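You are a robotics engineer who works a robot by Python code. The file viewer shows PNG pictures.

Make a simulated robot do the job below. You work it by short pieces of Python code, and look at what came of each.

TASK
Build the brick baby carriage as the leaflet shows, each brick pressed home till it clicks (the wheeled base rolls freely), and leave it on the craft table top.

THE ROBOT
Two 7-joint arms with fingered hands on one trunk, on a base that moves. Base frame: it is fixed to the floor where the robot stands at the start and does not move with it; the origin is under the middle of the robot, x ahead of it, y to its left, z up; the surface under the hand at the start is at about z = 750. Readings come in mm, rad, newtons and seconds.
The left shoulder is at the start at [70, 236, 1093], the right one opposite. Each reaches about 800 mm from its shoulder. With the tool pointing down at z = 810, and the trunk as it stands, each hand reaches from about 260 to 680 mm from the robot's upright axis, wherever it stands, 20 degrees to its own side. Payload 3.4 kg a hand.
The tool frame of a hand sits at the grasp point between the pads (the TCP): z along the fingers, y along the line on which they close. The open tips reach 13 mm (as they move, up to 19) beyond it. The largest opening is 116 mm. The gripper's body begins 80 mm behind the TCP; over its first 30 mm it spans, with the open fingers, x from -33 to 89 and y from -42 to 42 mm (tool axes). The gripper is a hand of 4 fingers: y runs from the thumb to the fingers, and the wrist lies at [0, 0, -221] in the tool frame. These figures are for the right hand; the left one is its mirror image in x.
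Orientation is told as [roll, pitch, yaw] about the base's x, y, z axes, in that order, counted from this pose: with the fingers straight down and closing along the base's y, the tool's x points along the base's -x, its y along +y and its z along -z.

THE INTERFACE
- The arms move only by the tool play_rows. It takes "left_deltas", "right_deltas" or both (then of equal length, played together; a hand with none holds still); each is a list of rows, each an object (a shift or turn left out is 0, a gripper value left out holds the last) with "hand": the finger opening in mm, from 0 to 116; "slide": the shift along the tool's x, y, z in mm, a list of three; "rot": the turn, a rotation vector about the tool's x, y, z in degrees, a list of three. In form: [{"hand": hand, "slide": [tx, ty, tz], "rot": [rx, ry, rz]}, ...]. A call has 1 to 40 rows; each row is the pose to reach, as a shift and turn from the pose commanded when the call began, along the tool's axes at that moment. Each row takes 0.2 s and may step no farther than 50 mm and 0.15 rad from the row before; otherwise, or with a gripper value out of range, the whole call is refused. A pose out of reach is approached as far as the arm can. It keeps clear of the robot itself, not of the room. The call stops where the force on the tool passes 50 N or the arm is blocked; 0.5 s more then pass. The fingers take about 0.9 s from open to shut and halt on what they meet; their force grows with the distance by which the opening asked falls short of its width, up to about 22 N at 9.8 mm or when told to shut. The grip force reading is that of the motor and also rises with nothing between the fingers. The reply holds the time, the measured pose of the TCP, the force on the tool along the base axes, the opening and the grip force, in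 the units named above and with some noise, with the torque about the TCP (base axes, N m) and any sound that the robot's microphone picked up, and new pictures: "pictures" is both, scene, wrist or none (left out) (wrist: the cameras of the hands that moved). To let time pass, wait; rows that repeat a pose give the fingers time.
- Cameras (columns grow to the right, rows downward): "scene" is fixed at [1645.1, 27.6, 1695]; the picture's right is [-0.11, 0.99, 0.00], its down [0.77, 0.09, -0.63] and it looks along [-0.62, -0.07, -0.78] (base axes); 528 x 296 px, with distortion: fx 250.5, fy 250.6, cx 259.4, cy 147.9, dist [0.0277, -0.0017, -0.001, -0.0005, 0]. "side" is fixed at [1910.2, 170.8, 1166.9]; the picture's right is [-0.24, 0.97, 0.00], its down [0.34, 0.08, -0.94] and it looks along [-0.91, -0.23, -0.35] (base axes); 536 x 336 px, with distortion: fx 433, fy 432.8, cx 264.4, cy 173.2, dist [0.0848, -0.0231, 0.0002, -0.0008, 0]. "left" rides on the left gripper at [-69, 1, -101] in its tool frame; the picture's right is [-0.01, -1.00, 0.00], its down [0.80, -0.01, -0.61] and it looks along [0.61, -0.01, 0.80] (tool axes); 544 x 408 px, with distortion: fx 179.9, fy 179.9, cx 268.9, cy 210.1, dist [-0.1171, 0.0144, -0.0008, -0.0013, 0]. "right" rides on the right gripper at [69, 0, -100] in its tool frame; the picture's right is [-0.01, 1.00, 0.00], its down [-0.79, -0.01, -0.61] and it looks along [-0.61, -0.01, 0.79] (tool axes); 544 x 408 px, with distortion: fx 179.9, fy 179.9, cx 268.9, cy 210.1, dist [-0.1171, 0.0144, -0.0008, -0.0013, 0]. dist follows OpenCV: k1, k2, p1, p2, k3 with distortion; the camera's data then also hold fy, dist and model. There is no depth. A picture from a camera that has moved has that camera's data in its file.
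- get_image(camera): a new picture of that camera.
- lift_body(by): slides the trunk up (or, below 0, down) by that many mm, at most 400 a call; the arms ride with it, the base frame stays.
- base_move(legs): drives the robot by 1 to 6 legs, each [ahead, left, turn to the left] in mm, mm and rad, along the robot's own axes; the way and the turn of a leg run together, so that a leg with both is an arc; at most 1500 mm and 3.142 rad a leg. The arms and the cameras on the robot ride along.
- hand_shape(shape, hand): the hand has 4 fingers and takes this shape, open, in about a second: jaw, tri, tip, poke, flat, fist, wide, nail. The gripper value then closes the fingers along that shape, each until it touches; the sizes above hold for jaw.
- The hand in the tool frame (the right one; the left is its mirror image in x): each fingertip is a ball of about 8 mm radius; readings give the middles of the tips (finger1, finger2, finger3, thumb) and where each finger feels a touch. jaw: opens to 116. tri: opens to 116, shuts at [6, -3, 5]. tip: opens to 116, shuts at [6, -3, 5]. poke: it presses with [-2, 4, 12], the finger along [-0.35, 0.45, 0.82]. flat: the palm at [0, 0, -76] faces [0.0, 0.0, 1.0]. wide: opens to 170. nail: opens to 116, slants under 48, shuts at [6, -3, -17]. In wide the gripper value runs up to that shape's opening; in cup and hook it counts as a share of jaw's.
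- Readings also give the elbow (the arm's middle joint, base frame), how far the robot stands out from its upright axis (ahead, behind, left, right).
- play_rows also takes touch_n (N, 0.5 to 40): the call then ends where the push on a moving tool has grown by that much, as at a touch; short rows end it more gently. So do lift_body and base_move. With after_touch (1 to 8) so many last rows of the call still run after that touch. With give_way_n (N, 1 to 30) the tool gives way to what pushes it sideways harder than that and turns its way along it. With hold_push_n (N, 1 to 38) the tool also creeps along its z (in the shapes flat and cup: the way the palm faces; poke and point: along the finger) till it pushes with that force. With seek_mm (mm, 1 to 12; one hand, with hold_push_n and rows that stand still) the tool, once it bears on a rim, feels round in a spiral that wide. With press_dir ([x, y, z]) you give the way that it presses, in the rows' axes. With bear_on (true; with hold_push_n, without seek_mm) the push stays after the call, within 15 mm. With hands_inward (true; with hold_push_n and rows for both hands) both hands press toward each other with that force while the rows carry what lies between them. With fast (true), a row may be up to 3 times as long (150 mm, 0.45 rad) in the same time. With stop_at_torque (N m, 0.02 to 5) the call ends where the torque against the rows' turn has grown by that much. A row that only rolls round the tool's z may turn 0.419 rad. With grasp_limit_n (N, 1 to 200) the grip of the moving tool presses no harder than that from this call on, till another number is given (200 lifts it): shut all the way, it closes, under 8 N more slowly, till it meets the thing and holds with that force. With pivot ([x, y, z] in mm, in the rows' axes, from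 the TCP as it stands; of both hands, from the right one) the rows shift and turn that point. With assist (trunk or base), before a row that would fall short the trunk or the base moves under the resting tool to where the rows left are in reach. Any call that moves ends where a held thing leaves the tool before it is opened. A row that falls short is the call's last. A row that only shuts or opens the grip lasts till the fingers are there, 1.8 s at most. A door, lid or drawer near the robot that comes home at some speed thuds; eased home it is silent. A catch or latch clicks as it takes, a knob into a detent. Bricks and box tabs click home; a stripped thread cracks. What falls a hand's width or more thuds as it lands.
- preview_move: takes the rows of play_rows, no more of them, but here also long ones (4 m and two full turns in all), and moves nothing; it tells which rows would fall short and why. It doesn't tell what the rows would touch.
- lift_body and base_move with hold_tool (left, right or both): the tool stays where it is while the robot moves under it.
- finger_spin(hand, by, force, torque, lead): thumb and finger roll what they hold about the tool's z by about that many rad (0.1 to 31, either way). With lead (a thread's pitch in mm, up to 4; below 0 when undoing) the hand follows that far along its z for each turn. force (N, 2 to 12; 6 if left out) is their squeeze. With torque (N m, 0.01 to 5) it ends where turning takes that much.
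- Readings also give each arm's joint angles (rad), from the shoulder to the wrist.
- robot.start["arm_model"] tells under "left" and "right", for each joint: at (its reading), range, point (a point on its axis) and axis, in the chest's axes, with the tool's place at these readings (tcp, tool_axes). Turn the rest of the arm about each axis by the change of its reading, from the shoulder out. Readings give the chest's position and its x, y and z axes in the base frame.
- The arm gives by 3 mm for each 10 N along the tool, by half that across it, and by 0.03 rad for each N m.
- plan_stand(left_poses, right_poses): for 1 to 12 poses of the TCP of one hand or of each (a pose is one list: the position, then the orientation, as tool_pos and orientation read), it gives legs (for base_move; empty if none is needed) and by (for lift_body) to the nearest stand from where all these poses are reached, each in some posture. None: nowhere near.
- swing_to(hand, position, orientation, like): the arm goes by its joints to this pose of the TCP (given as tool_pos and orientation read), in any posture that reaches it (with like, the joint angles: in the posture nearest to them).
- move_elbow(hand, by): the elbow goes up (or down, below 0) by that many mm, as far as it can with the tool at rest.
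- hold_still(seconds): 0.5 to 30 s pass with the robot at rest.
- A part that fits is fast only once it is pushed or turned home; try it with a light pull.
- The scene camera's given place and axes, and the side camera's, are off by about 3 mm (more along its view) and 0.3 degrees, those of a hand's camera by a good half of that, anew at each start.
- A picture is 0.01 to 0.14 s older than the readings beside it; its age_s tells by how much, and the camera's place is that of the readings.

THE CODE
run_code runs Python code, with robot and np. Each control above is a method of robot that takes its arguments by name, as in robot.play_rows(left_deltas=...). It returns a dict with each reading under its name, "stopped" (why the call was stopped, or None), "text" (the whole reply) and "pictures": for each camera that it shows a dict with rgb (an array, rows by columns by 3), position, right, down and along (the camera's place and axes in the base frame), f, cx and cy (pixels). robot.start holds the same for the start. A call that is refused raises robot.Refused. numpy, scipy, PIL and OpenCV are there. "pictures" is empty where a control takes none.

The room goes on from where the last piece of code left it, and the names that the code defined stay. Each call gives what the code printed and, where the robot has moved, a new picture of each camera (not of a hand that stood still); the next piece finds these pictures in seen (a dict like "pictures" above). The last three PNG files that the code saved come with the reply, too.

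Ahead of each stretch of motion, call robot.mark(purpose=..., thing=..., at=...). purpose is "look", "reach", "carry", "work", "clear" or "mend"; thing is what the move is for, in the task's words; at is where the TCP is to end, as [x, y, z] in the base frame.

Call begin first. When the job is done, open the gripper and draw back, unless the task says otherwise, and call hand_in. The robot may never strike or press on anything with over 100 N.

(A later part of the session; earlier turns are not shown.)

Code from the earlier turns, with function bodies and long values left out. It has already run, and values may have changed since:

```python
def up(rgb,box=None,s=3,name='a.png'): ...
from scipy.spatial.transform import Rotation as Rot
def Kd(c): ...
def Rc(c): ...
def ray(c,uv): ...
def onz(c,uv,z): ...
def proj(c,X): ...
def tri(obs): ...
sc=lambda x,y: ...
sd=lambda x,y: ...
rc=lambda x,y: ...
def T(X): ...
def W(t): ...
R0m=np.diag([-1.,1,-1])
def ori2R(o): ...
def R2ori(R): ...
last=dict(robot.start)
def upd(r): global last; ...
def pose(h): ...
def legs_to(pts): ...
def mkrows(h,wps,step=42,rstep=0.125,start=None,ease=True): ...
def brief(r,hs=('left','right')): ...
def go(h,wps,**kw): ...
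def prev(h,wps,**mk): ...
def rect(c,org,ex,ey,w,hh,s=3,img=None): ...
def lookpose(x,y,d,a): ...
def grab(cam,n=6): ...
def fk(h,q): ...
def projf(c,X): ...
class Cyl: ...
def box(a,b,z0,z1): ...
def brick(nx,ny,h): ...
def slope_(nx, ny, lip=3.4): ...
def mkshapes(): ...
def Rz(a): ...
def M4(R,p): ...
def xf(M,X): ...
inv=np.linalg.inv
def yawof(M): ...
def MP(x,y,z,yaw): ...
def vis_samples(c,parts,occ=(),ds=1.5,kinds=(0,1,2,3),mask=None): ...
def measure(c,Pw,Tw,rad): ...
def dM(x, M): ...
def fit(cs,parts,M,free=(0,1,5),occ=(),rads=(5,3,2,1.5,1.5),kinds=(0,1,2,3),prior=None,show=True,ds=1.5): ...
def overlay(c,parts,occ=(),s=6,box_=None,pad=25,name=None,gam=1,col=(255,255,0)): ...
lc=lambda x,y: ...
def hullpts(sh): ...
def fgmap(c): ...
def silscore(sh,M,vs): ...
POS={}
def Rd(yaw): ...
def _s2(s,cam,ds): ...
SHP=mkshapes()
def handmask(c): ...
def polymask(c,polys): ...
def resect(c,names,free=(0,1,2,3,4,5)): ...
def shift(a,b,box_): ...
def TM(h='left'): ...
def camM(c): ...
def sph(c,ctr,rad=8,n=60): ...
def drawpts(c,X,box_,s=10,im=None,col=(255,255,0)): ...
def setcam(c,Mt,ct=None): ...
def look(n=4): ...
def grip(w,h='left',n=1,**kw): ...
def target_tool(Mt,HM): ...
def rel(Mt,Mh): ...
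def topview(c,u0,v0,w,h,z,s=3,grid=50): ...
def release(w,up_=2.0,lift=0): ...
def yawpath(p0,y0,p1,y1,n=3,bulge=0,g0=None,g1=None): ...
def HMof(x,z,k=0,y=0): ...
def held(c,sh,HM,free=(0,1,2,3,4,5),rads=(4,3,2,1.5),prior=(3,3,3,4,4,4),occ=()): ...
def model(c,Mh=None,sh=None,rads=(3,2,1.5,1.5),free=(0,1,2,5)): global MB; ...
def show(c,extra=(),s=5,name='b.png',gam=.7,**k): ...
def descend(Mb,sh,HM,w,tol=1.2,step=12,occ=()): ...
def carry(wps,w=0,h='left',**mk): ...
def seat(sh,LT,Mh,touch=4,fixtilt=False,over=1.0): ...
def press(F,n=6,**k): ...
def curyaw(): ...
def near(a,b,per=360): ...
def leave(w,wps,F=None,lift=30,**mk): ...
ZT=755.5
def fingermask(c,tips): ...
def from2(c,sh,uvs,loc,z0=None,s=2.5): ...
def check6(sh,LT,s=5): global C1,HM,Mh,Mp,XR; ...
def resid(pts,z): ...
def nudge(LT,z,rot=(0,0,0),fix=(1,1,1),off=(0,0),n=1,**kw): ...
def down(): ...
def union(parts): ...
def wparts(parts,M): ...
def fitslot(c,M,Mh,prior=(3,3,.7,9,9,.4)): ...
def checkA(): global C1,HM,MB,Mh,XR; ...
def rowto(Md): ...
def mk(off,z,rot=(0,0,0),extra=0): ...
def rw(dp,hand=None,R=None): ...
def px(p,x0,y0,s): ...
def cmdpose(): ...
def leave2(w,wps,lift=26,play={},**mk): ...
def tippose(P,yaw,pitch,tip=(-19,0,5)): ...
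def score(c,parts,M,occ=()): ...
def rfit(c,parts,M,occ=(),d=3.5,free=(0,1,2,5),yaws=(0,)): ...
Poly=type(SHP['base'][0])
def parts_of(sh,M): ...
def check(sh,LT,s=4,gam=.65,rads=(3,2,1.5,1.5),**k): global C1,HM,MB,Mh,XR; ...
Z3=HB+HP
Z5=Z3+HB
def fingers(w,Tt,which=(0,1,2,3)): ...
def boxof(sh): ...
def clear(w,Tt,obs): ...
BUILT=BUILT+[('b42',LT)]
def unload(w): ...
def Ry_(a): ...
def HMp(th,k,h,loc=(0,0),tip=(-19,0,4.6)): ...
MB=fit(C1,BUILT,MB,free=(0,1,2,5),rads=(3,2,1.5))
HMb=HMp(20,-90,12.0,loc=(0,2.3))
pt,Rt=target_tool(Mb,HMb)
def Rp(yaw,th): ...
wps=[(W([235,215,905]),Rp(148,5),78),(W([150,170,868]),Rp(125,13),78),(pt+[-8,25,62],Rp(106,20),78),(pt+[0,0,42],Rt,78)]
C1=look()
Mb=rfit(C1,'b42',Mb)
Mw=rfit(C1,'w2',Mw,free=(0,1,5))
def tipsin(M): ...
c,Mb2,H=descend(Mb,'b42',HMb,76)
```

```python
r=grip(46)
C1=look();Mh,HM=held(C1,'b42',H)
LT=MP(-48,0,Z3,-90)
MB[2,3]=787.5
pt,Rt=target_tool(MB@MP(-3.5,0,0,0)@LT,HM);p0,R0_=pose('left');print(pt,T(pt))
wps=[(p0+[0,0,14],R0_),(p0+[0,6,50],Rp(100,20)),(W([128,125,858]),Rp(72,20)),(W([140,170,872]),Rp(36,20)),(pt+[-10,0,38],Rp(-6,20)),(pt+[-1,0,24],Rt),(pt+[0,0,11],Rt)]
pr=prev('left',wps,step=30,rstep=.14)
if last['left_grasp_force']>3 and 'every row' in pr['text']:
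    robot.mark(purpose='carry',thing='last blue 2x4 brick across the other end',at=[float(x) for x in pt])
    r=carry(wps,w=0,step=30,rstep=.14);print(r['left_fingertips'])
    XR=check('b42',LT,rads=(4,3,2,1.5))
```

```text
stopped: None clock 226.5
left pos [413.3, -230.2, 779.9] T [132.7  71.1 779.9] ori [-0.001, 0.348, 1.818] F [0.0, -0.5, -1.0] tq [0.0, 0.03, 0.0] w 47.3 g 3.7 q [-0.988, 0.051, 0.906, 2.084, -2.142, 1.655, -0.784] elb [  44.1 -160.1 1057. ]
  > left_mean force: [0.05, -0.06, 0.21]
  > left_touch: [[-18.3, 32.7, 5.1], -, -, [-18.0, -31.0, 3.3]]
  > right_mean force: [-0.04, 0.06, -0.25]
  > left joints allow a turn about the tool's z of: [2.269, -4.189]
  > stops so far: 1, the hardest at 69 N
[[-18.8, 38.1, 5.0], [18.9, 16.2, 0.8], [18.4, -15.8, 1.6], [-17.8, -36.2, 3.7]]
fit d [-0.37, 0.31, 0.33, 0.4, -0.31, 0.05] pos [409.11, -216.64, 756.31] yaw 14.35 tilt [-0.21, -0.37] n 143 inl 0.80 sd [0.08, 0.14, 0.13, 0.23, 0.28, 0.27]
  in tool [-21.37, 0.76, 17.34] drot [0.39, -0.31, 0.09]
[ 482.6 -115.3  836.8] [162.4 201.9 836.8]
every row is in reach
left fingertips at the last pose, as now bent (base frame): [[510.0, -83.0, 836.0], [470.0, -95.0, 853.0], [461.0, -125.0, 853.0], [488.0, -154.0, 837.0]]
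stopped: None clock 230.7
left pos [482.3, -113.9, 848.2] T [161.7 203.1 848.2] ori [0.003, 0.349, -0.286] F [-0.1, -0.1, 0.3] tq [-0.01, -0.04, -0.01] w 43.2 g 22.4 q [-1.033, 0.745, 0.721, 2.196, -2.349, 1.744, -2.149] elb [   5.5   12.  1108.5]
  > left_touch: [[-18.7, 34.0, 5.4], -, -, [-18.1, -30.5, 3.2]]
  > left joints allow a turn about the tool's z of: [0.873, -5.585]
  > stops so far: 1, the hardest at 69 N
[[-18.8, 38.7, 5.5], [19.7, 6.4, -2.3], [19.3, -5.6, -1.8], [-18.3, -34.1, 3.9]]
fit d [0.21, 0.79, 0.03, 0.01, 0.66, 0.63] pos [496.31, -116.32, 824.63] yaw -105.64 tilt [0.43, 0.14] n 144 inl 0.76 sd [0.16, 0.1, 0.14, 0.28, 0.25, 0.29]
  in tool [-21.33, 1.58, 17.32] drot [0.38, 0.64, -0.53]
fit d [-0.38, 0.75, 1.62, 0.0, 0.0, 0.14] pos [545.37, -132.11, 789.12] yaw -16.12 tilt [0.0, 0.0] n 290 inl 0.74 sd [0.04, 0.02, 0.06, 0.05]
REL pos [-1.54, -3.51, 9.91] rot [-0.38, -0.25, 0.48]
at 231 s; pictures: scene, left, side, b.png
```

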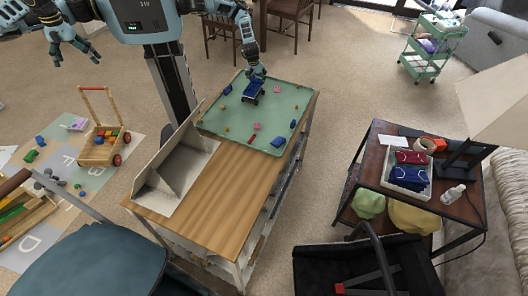

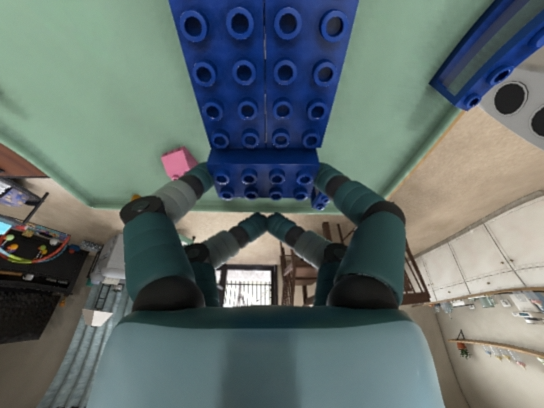

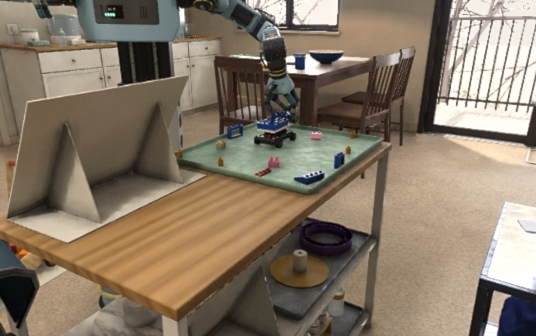

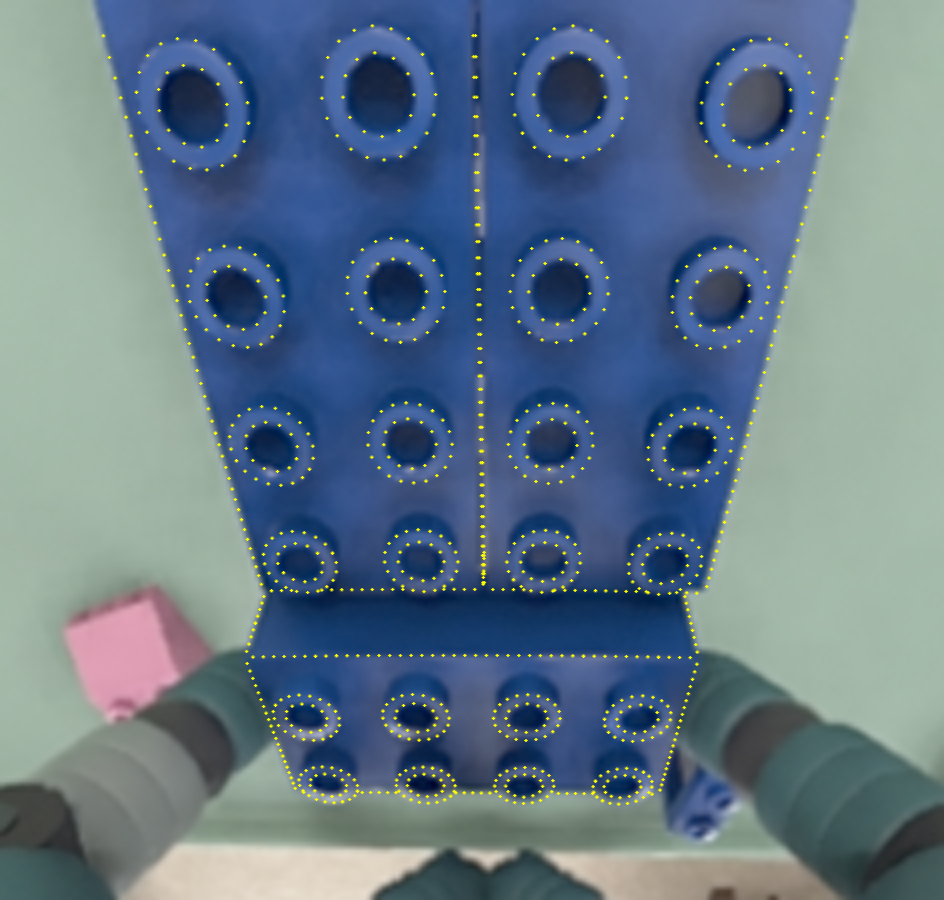

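```python
nudge(LT,5.3,fix=(0,0,.8),off=(-.15,-.6),n=2)
XR=check('b42',LT)
```

```text
nudge [-4.3 -1.3  3.3] [-0.1 -0.   0.4]
stopped: None clock 231.9
left pos [486.0, -116.6, 842.4] T [166.1 201.7 842.4] ori [0.002, 0.35, -0.295] F [-0.2, -0.2, -0.2] tq [-0.01, -0.02, -0.01] w 43.2 g 22.4 q [-1.028, 0.754, 0.696, 2.192, -2.356, 1.733, -2.142] elb [   4.4   16.8 1108.3]
  > left_touch: [[-18.7, 34.4, 6.0], -, -, [-18.0, -29.4, 3.8]]
  > left joints allow a turn about the tool's z of: [0.873, -5.585]
  > stops so far: 1, the hardest at 69 N
fit d [0.13, -0.13, 0.12, -0.11, -0.03, -0.13] pos [500.09, -119.29, 818.94] yaw -106.27 tilt [0.47, 0.28] n 143 inl 0.72 sd [0.21, 0.11, 0.16, 0.27, 0.26, 0.28]
  in tool [-21.45, 1.49, 17.15] drot [0.05, -0.06, 0.16]
fit d [-0.36, 0.21, -1.34, 0.0, 0.0, -0.17] pos [545.01, -131.89, 787.78] yaw -16.29 tilt [0.0, 0.0] n 227 inl 0.58 sd [0.06, 0.03, 0.07, 0.07]
REL pos [0.51, 1.35, 5.56] rot [-0.38, -0.4, 0.03]
at 232 s; pictures: scene, left, side, b.png
```

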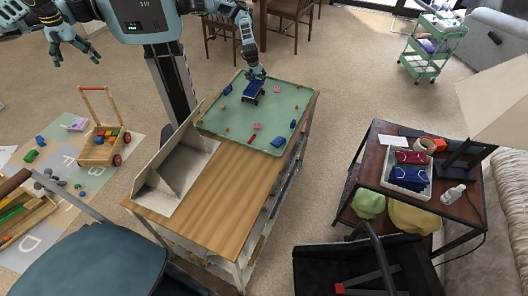

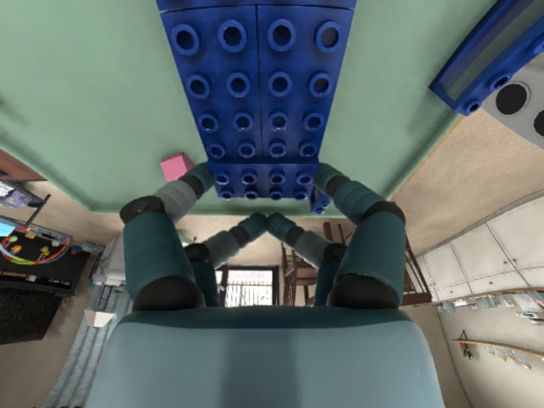

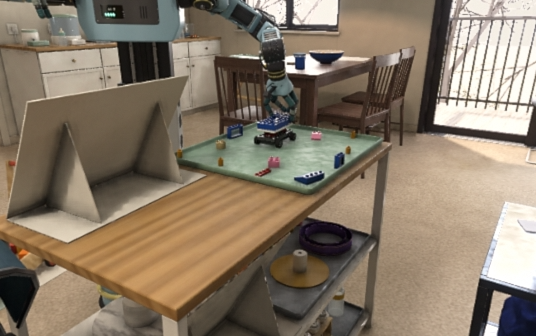

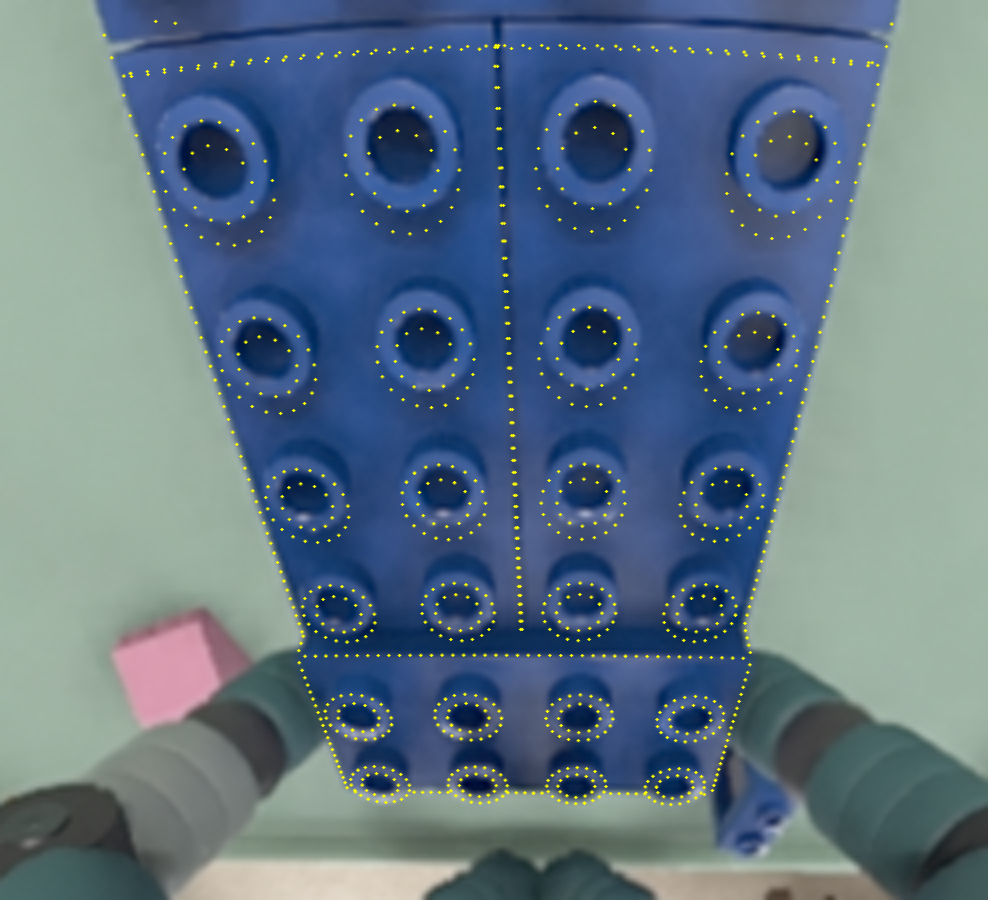

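```python
def mfit(c,parts,M,occ=(),dxs=(0,1.5,-1.5,3,-3)):
    best=None
    for dx in dxs:
        N=fit(c,parts,M@MP(dx,0,0,0),occ=occ,free=(0,1,2,5),rads=(4,2.5,1.5),show=False,ds=2.5,prior=(9,9,2,9,9,3));s=score(c,parts,N,occ)
        if best is None or s>best[0]+.01: best=(s,N)
    N=fit(c,parts,best[1],occ=occ,free=(0,1,2,5),rads=(2,1.5,1.5));print('  score %.2f'%score(c,parts,N,occ));return N
def check(sh,LT,s=4,gam=.65,new=True,**k):
    global C1,Mh,HM,XR,MB
    if new: C1=look()
    Mh,HM=held(C1,sh,HM,**k);MB=mfit(C1,BUILT,MB,parts_of(sh,Mh));XR=rel(MB@LT,Mh)
    overlay(C1,wparts(BUILT,MB)+parts_of(sh,Mh),s=s,name='b.png',gam=gam);return XR
XR=check('b42',LT,new=False)
```

```text
fit d [0.02, -0.01, 0.01, -0.01, -0.02, -0.01] pos [500.12, -119.3, 818.95] yaw -106.27 tilt [0.45, 0.29] n 143 inl 0.72 sd [0.21, 0.11, 0.16, 0.27, 0.26, 0.28]
  in tool [-21.47, 1.49, 17.13] drot [-0.0, -0.03, 0.01]
fit d [-0.02, 0.06, -0.01, 0.0, 0.0, -0.03] pos [546.57, -132.42, 787.75] yaw -16.21 tilt [0.0, 0.0] n 350 inl 0.61 sd [0.02, 0.02, 0.05, 0.04]
  score 0.57
REL pos [0.36, -0.27, 5.59] rot [-0.35, -0.4, -0.07]
at 232 s; pictures: b.png
```

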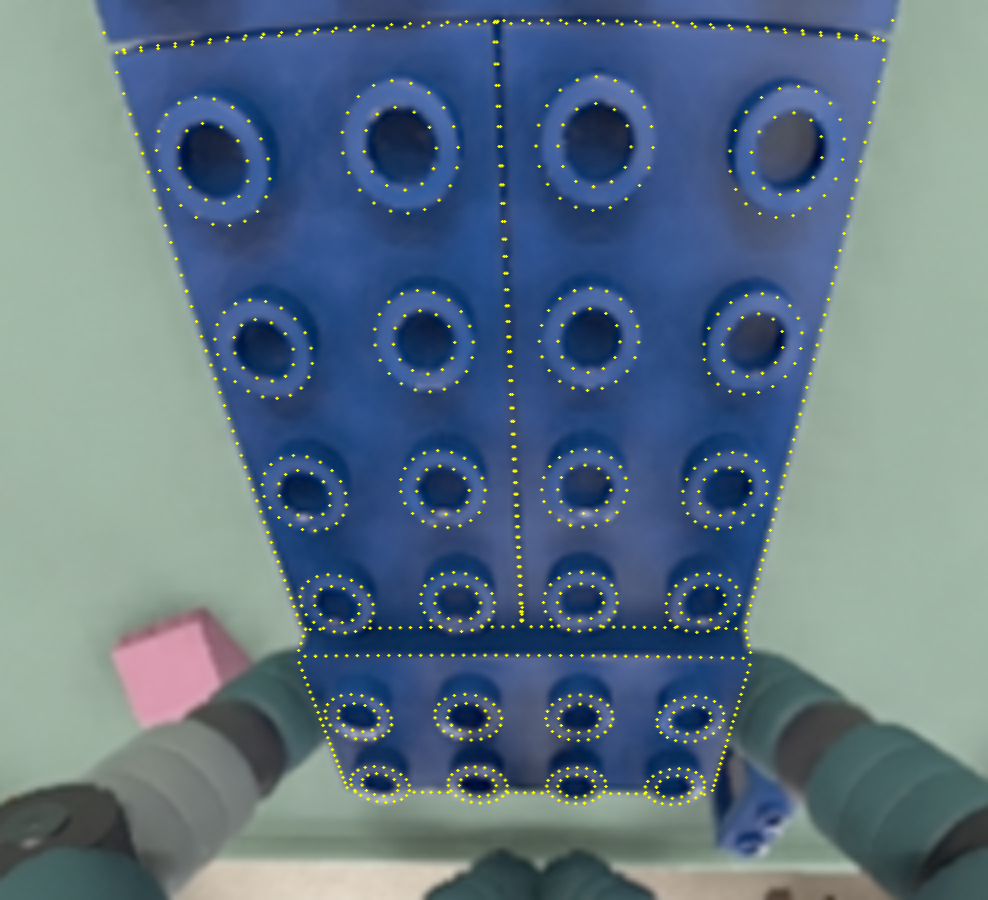

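```python
def lightpress(F=10,n=3,gain=.7):
    d=(MB@LT)[:3,:3]@np.array([-XR[0,3],-XR[1,3],0])*gain;sl=(pose('left')[1].T@d).tolist()
    r=upd(robot.play_rows(left_deltas=[{'slide':sl}]*n,hold_push_n=F,press_dir=down()));brief(r,('left',));return 'click' in r['text']
robot.mark(purpose='work',thing='press last blue 2x4 brick home',at=[486,-116.6,835])
lightpress()
XR=check('b42',LT)
if XR[2,3]<3.4 and abs(XR[0,3])<.7:
    ok=press(37,5,press_dir=down());print(ok)
    XR=check('b42',LT)
```

```text
stopped: None clock 232.7
left pos [486.7, -116.7, 838.1] T [166.7 201.9 838.1] ori [0.005, 0.348, -0.293] F [-0.3, -0.1, 6.9] tq [0.04, -0.12, 0.04] w 43.1 g 22.1 q [-1.026, 0.756, 0.684, 2.185, -2.363, 1.719, -2.138] elb [   5.9   15.6 1104.7]
  > left_mean force: [-0.07, -0.11, 4.67]
  > left_touch: [[-19.2, 34.9, 5.5], -, -, [-17.1, -29.7, 4.0]]
  > right_mean force: [-0.11, 0.08, -0.51]
  > left joints allow a turn about the tool's z of: [0.873, -5.585]
  > stops so far: 1, the hardest at 69 N
fit d [1.26, -0.43, 1.44, -0.45, -0.54, -0.34] pos [502.14, -119.76, 816.12] yaw -106.56 tilt [-0.24, 0.62] n 132 inl 0.76 sd [0.22, 0.11, 0.16, 0.25, 0.25, 0.27]
  in tool [-22.22, 1.45, 15.32] drot [0.15, -0.65, 0.41]
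fit d [-0.02, 0.03, -0.01, 0.0, 0.0, -0.02] pos [547.24, -132.94, 786.65] yaw -16.61 tilt [0.0, 0.0] n 350 inl 0.62 sd [0.02, 0.02, 0.05, 0.04]
  score 0.60
REL pos [0.26, 1.02, 3.88] rot [0.41, -0.53, 0.05]
at 233 s; pictures: scene, left, side, b.png
```

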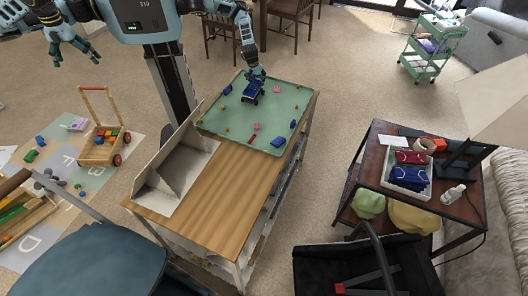

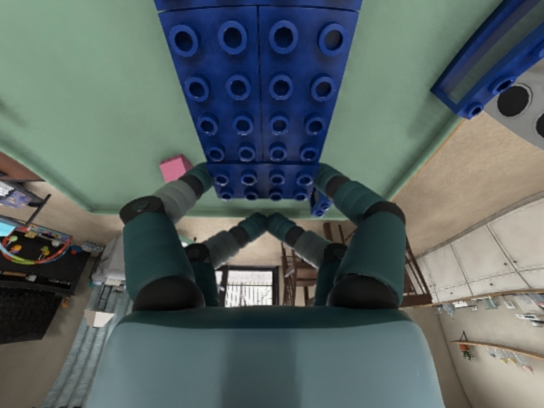

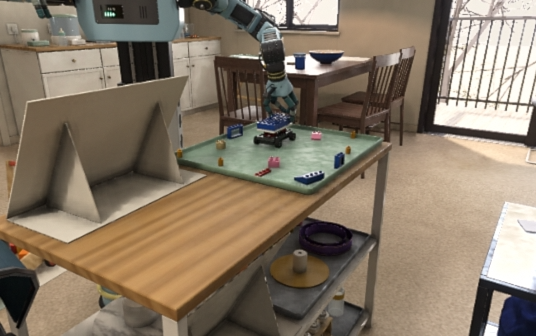

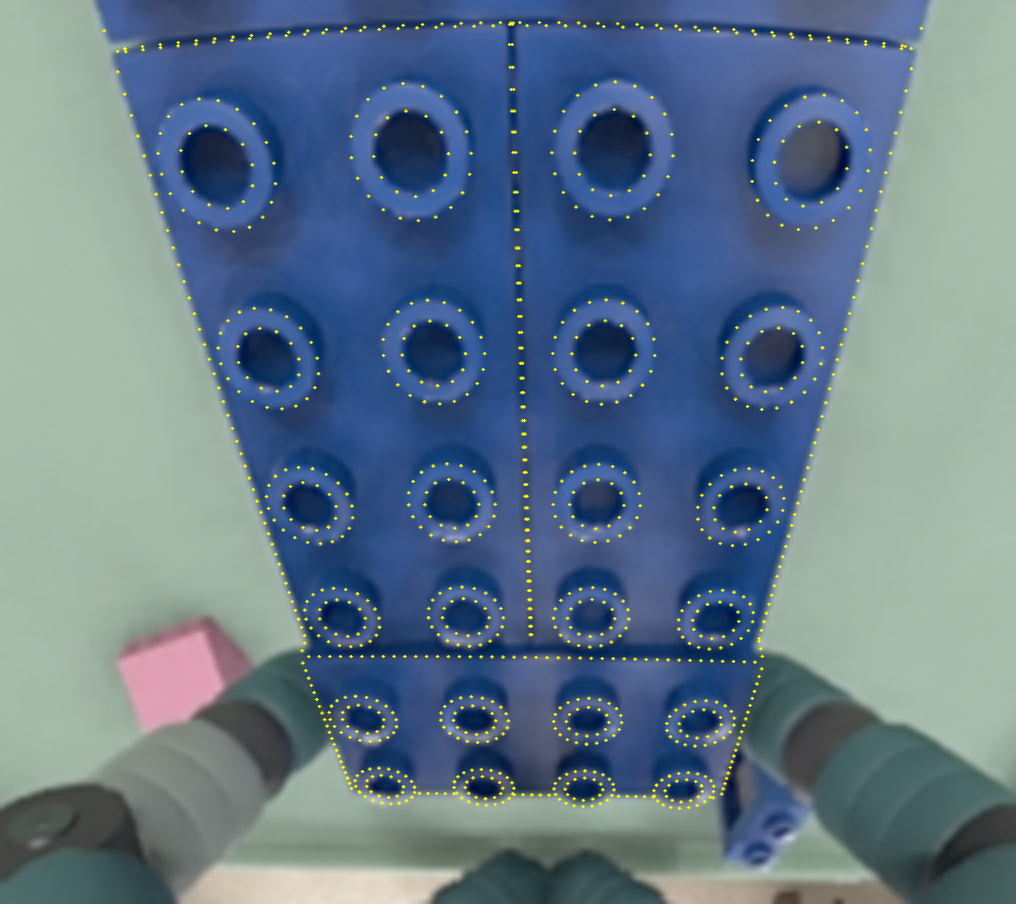

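```python
ok=press(37,6,press_dir=down());print(ok)
XR=check('b42',LT)
```

```text
stopped: None clock 234.4
left pos [487.9, -118.9, 830.8] T [168.6 200.2 830.8] ori [0.014, 0.34, -0.287] F [1.1, 0.0, 29.2] tq [-0.1, -0.49, 0.06] w 43.1 g 22.0 q [-1.018, 0.759, 0.654, 2.164, -2.375, 1.688, -2.129] elb [   6.9   18.6 1104.1]
  > left_mean force: [0.29, 0.11, 22.83]
  > left_touch: [[-19.0, 35.0, 4.0], -, -, [-17.9, -28.4, 2.9]]
  > right_mean force: [0.13, -0.08, 0.25]
  > left joints allow a turn about the tool's z of: [0.873, -5.585]
  > heard: click
  > stops so far: 1, the hardest at 69 N
[[-19.3, 40.3, 4.1], [19.7, 6.4, -2.3], [19.3, -5.6, -1.8], [-18.0, -33.0, 2.8]]
True
fit d [1.0, -0.71, 0.39, -0.27, 0.33, 0.27] pos [504.57, -122.5, 809.36] yaw -106.13 tilt [-0.5, 0.55] n 82 inl 0.54 sd [0.24, 0.13, 0.21, 0.35, 0.41, 0.36]
  in tool [-23.18, 1.06, 14.56] drot [0.42, 0.24, -0.13]
fit d [-0.01, 0.0, -0.02, 0.0, 0.0, 0.0] pos [549.11, -134.15, 787.48] yaw -16.65 tilt [0.0, 0.0] n 361 inl 0.59 sd [0.02, 0.02, 0.04, 0.04]
  score 0.58
REL pos [1.6, 1.99, -3.73] rot [0.63, -0.39, 0.53]
at 234 s; pictures: scene, left, side, b.png
```

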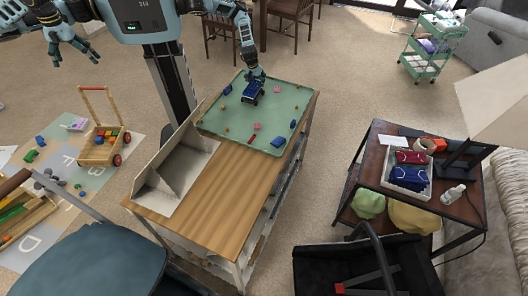

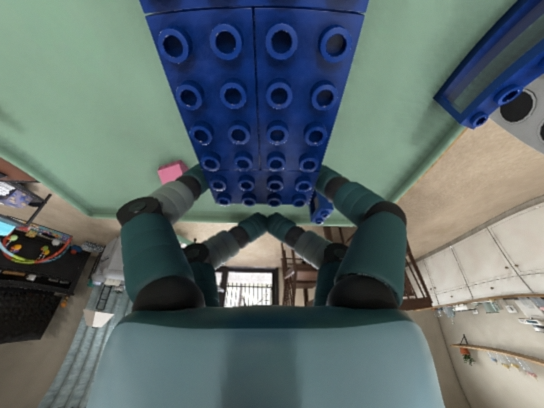

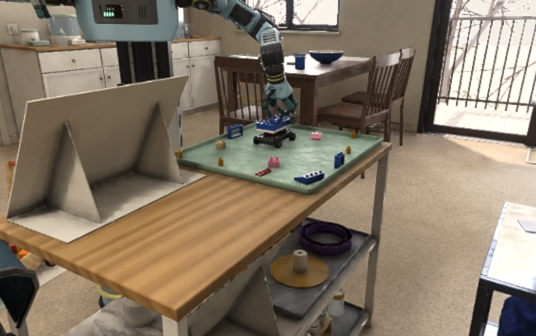

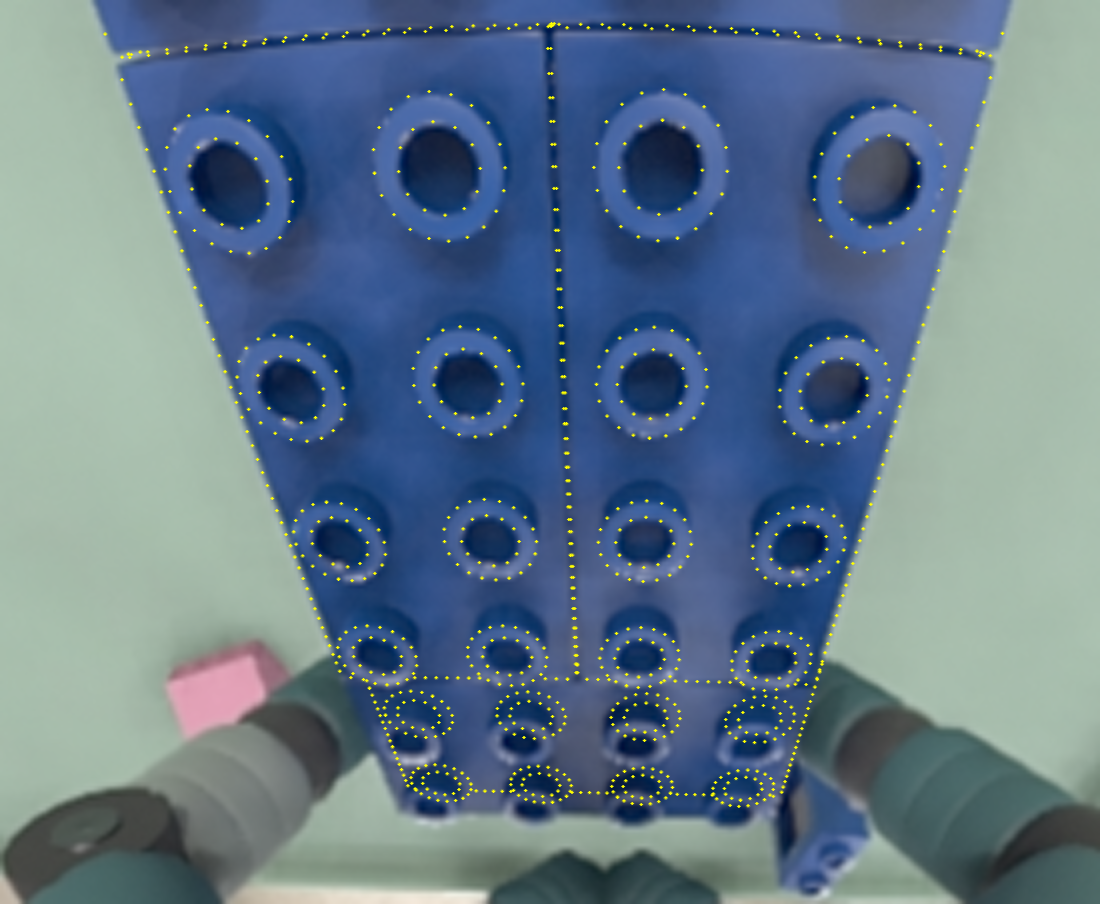

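```python
BUILT=BUILT+[('b42',LT)]
print(np.round(SHP['s22'][0].v,1).tolist(),np.round(SHP['s34'][0].v,1).tolist())
Mb=POS['pinkslope'].copy();Mb[2,3]=ZT
HMb=HMp(0,0,12.6,loc=(-2,0));pt,Rt=target_tool(Mb,HMb);p0,_=pose('left');print(pt)
robot.mark(purpose='reach',thing='pink 2x2 slope brick',at=[float(x) for x in pt])
wps=[(p0+[-14,38,42],Rp(-12,12),62),(pt+[4,-16,70],Rp(-4,2),48),(pt+[0,0,42],Rt,48)]
prev('left',wps+[(pt,Rt)])
r=leave2(78,wps,lift=32,step=34,rstep=.12)
C1=look();Mb=rfit(C1,'s22',Mb)
overlay(C1,[('s22',Mb)],s=6,name='b.png',gam=.9)
```

```text
[[-15.9, -15.9, 0.0], [15.9, -15.9, 0.0], [15.9, -15.9, 3.4], [0.1, -15.9, 19.2], [-15.9, -15.9, 19.2], [-15.9, 15.9, 0.0], [15.9, 15.9, 0.0], [15.9, 15.9, 3.4], [0.1, 15.9, 19.2], [-15.9, 15.9, 19.2]] [[-23.9, -31.9, 0.0], [23.9, -31.9, 0.0], [23.9, -31.9, 3.4], [-7.9, -31.9, 19.2], [-23.9, -31.9, 19.2], [-23.9, 31.9, 0.0], [23.9, 31.9, 0.0], [23.9, 31.9, 3.4], [-7.9, 31.9, 19.2], [-23.9, 31.9, 19.2]]
[448.   -1.2 772.7]
every row is in reach
left fingertips at the last pose, as now bent (base frame): [[465.0, 40.0, 758.0], [426.0, 7.0, 764.0], [426.0, -5.0, 765.0], [462.0, -33.0, 759.0]]
stopped: None clock 236.7
left pos [446.8, 1.4, 817.1] T [ 91.8 301.5 817.1] ori [-0.012, 0.017, -0.026] F [0.0, 0.3, -0.3] tq [-0.01, 0.0, -0.02] w 48.2 g 0.0 q [-0.834, 0.656, 0.946, 1.637, -2.147, 1.522, -2.534] elb [  21.3    9.8 1074.3]
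  > left joints allow a turn about the tool's z of: [0.524, -5.934]
  > stops so far: 1, the hardest at 69 N
fit d [-0.52, -0.02, -1.4, 0.0, 0.0, 0.18] pos [471.71, -5.77, 754.1] yaw 1.88 tilt [0.0, 0.0] n 139 inl 0.69 sd [0.14, 0.07, 0.43, 0.31]
score 0.61
at 237 s; pictures: scene, right, left, side, b.png
```

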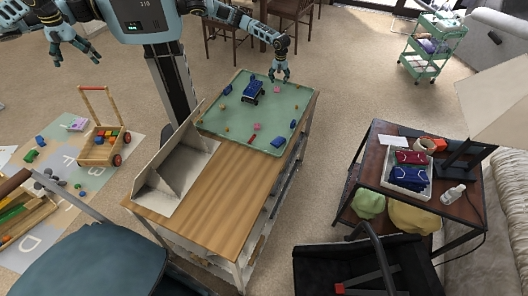

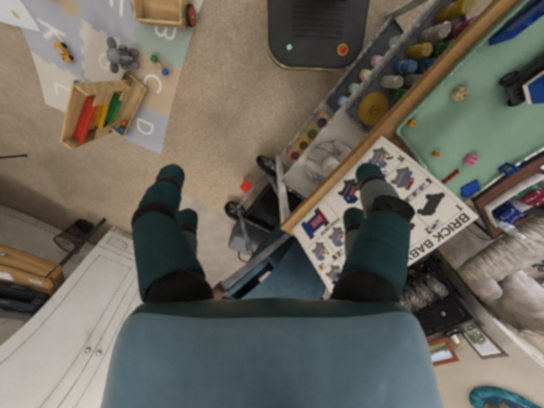

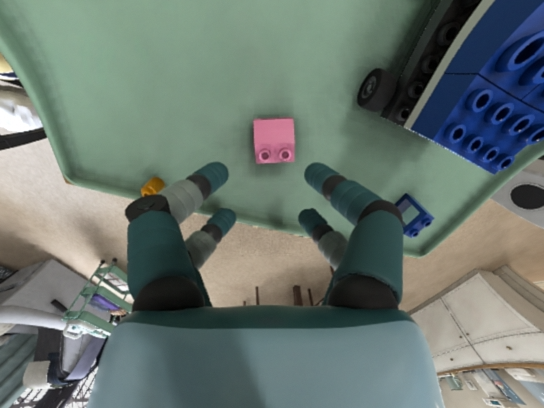

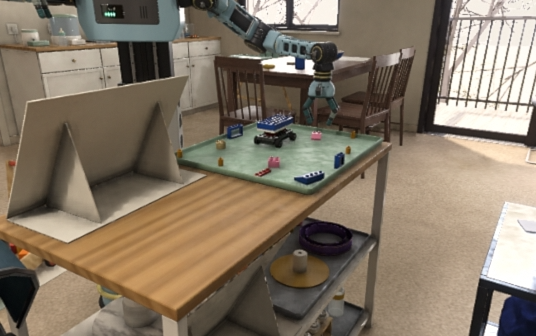

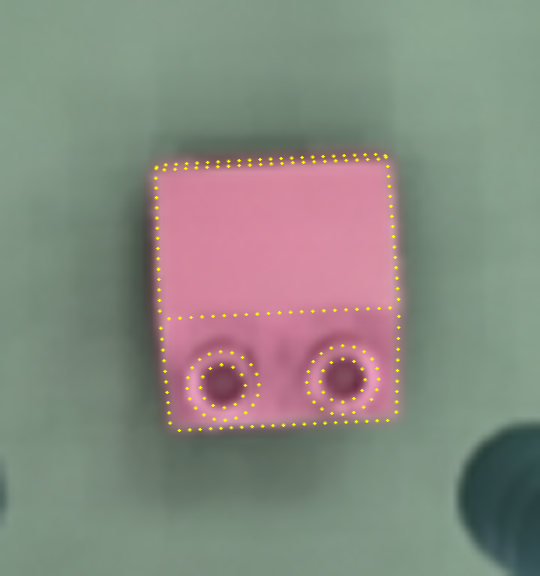

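```python
Mb[2,3]=755.0
c,Mb2,H=descend(Mb,'s22',HMb,46)
print(tipsin(Mb2))
overlay(c,[('s22',Mb2)],s=6,name='b.png',gam=.9,pad=40)
```

```text
stopped: None clock 238.1
left pos [450.1, -6.0, 771.6] T [ 97.2 295.5 771.6] ori [0.008, 0.0, 0.028] F [0.5, -0.2, -0.4] tq [-0.02, 0.01, 0.03] w 46.7 g 0.0 q [-0.773, 0.604, 0.846, 1.581, -2.217, 1.408, -2.496] elb [  31.9    1.4 1054.7]
  > left joints allow a turn about the tool's z of: [0.524, -5.934]
  > stops so far: 1, the hardest at 69 N
fit d [-0.26, 0.34, 0.0, 0.0, 0.0, 0.1] pos [471.44, -5.42, 755.0] yaw 1.98 tilt [0.0, 0.0] n 136 inl 0.72 sd [0.05, 0.05, 0.27]
fit d [0.28, -0.02, 0.62, 0.0, 0.0, -0.07] pos [471.72, -5.44, 755.62] yaw 1.91 tilt [0.0, 0.0] n 136 inl 0.75 sd [0.1, 0.05, 0.19, 0.25]
  before closing: in tool [-21.63, -0.18, 15.98] want [-21.    0.   17.2]
[[ -2.7  31.1  10.9]
 [-41.   31.8  11.3]
 [-41.4 -30.4  11.1]
 [ -3.9 -30.5  11.5]]
at 238 s; pictures: scene, left, side, b.png
```

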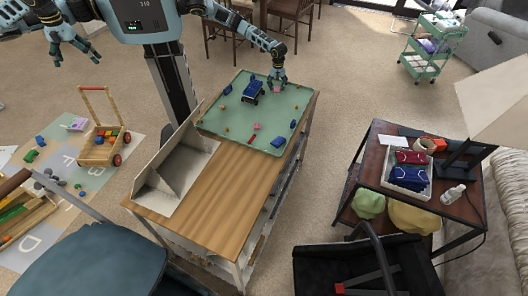

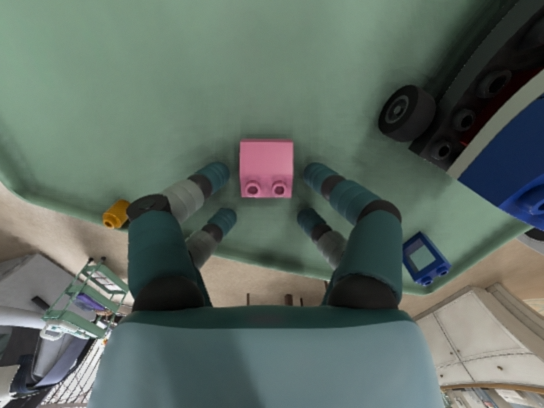

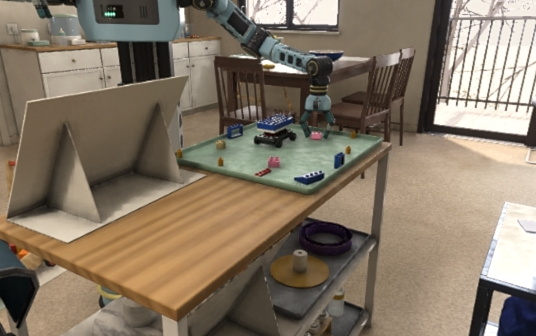

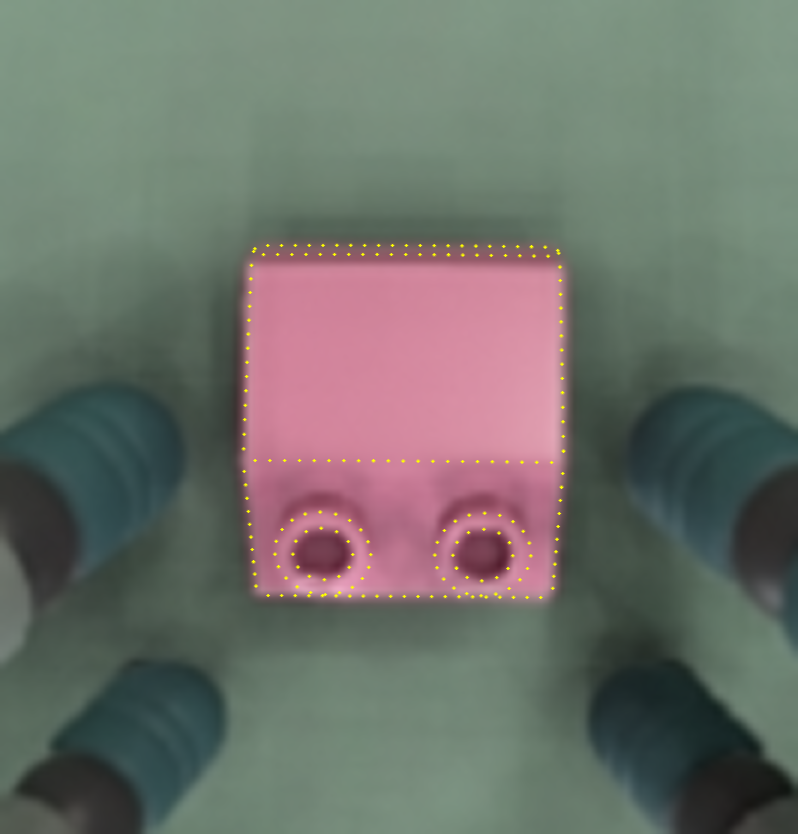

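```python
v0=SHP['s22'][0].v.copy();st=SHP['s22'][1:];best=None
for lip in (3.4,4.4,5.4,6.4,7.4):
    v=v0.copy();v[np.isclose(v[:,2],3.4),2]=lip;sh=[Poly(v)]+list(st)
    N=fit(c,[(sh,np.eye(4))],Mb2,free=(0,1,2,5),rads=(2,1.5,1.2),show=False);s=score(c,[(sh,np.eye(4))],N);print(lip,round(s,3),np.round(N[:3,3],2))
    if best is None or s>best[0]: best=(s,sh,N)
SHP['s22']=best[1];Mb2=best[2];H=inv(TM())@Mb2;print(tipsin(Mb2))
def closeto(HMwant,H,w0,w1,gain=1):
    d=(H[:3,3]-HMwant[:3,3])*gain;d[1]=0 if abs(d[1])<1.5 else d[1]
    rows=[{'slide':d.tolist(),'hand':float(w0)},{'slide':d.tolist(),'hand':float(w1)},{'slide':d.tolist(),'hand':float(w1)}]
    r=upd(robot.play_rows(left_deltas=rows));brief(r,('left',));print(r['left_fingertips']);return r
r=closeto(HMb,H,40,16)
C1=look();Mh,HM=held(C1,'s22',HMb);print(tipsin(Mh))
overlay(C1,[('s22',Mh)],s=6,name='b.png',gam=.9,pad=40)
```

```text
3.4 0.675 [471.9  -5.5 755.9]
4.4 0.697 [471.8  -5.5 755.7]
5.4 0.75 [471.7  -5.5 755.6]
6.4 0.844 [471.7  -5.5 755.6]
7.4 0.849 [471.8  -5.5 755.7]
[[ -2.8  31.1  10.8]
 [-41.1  31.8  11.2]
 [-41.5 -30.4  11. ]
 [ -4.  -30.5  11.4]]
stopped: None clock 239.3
left pos [450.3, -5.9, 773.7] T [ 97.4 295.6 773.7] ori [0.01, 0.0, 0.028] F [0.6, 0.6, 0.3] tq [-0.04, -0.01, 0.02] w 25.9 g 21.4 q [-0.773, 0.607, 0.848, 1.583, -2.215, 1.412, -2.496] elb [  31.9    1.4 1054.7]
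  > left_mean force: [0.14, 0.52, 0.24]
  > left_touch: [[-18.6, 16.2, 4.8], -, -, [-17.7, -15.8, 2.8]]
  > right_mean force: [-0.08, -0.2, 0.28]
  > left joints allow a turn about the tool's z of: [0.524, -5.934]
  > stops so far: 1, the hardest at 69 N
[[-18.7, 20.9, 4.9], [19.6, 5.0, -1.0], [18.7, -4.8, -1.0], [-18.1, -19.6, 3.4]]
fit d [0.09, -0.24, 0.58, -0.92, 0.09, -0.3] pos [471.38, -5.38, 757.08] yaw 1.30 tilt [0.1, 0.34] n 108 inl 0.94 sd [0.12, 0.18, 0.23, 0.73, 0.53, 0.42]
  in tool [-21.09, -0.23, 16.61] drot [0.91, 0.11, 0.3]
[[ -2.5  20.9  12. ]
 [-40.7   4.7  17.6]
 [-39.8  -5.1  17.5]
 [ -2.9 -19.6  12.9]]
at 239 s; pictures: scene, left, side, b.png
```

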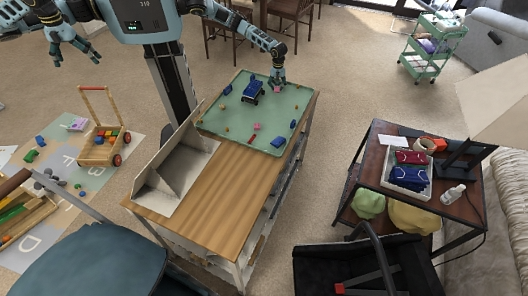

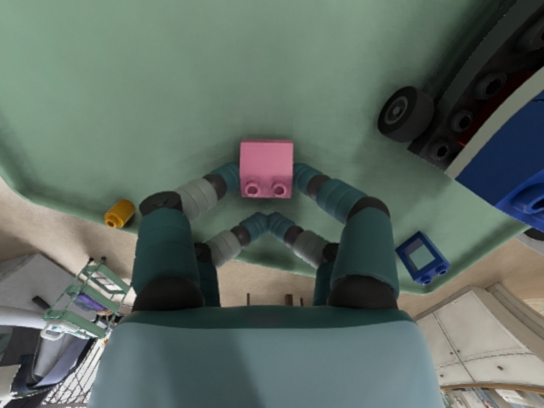

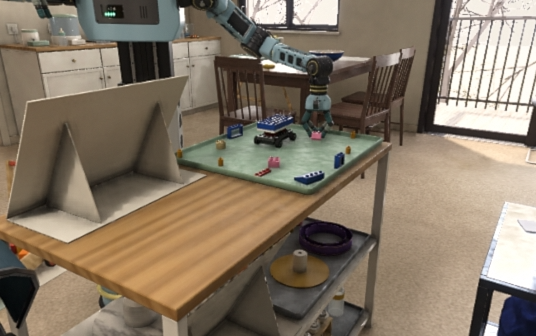

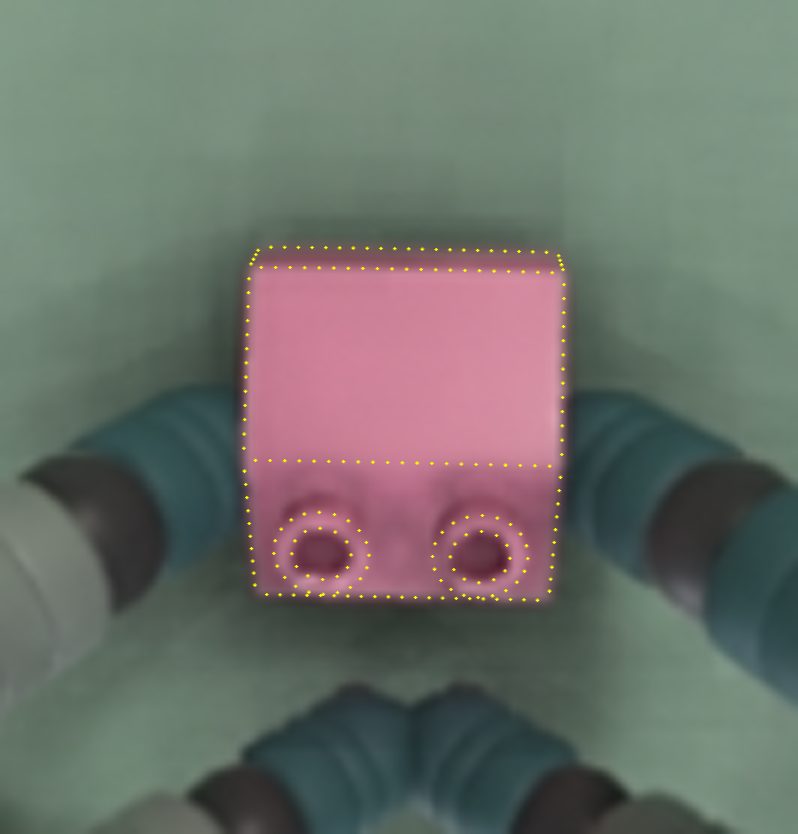

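```python
v=SHP['s22'][0].v.copy();v[np.isclose(v[:,2],7.4),2]=7.0;SHP['s22']=[Poly(v)]+list(st)
MB[2,3]=787.5
LT=MP(32,0,Z5,0)
pt,Rt=target_tool(MB@LT,HM);p0,R0_=pose('left');print(pt)
robot.mark(purpose='carry',thing='pink 2x2 slope brick',at=[float(x) for x in pt])
wps=[(p0+[0,0,14],R0_),(p0+[10,-12,70],Rd(-2)),(p0*.5+pt*.5+[0,6,62],Rd(-9)),(pt+[-6,10,24],Rd(-16)),(pt+[0,0,11],Rt)]
prev('left',wps)
r=carry(wps,w=8,step=32,rstep=.14);print(r['left_fingertips'])
XR=check('s22',LT,s=5)
```

```text
[ 559.5 -137.4  848.9]
every row is in reach
left fingertips at the last pose, as now bent (base frame): [[584.0, -123.0, 856.0], [543.0, -127.0, 861.0], [540.0, -137.0, 860.0], [572.0, -162.0, 857.0]]
stopped: None clock 241.7
left pos [558.7, -138.8, 859.9] T [242.  203.5 859.9] ori [0.012, -0.002, -0.283] F [0.3, 0.4, -0.7] tq [0.03, 0.01, 0.0] w 24.9 g 22.2 q [-0.881, 0.609, 0.761, 2.26, -2.222, 1.655, -2.217] elb [  20.4   -8.7 1071. ]
  > left_touch: [[-18.8, 16.2, 3.5], -, -, [-18.2, -14.7, 2.3]]
  > left joints allow a turn about the tool's z of: [0.873, -5.585]
  > stops so far: 1, the hardest at 69 N
[[-18.7, 20.9, 4.9], [19.6, 5.0, -1.0], [18.7, -4.8, -1.0], [-18.1, -19.6, 3.4]]
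fit d [0.21, -0.04, 0.15, 0.06, -0.54, -0.14] pos [579.18, -144.77, 843.47] yaw -16.66 tilt [-0.48, 0.16] n 119 inl 0.98 sd [0.11, 0.16, 0.23, 0.65, 0.46, 0.38]
  in tool [-21.3, -0.21, 16.47] drot [-0.21, -0.5, 0.13]
fit d [-0.09, -0.01, -0.0, 0.0, 0.0, 0.08] pos [544.68, -133.13, 787.55] yaw -17.02 tilt [0.0, 0.0] n 459 inl 0.71 sd [0.04, 0.05, 0.14, 0.06]
  score 0.63
REL pos [4.4, -1.04, 11.12] rot [-0.01, -0.5, 0.36]
at 242 s; pictures: scene, left, side, b.png
```

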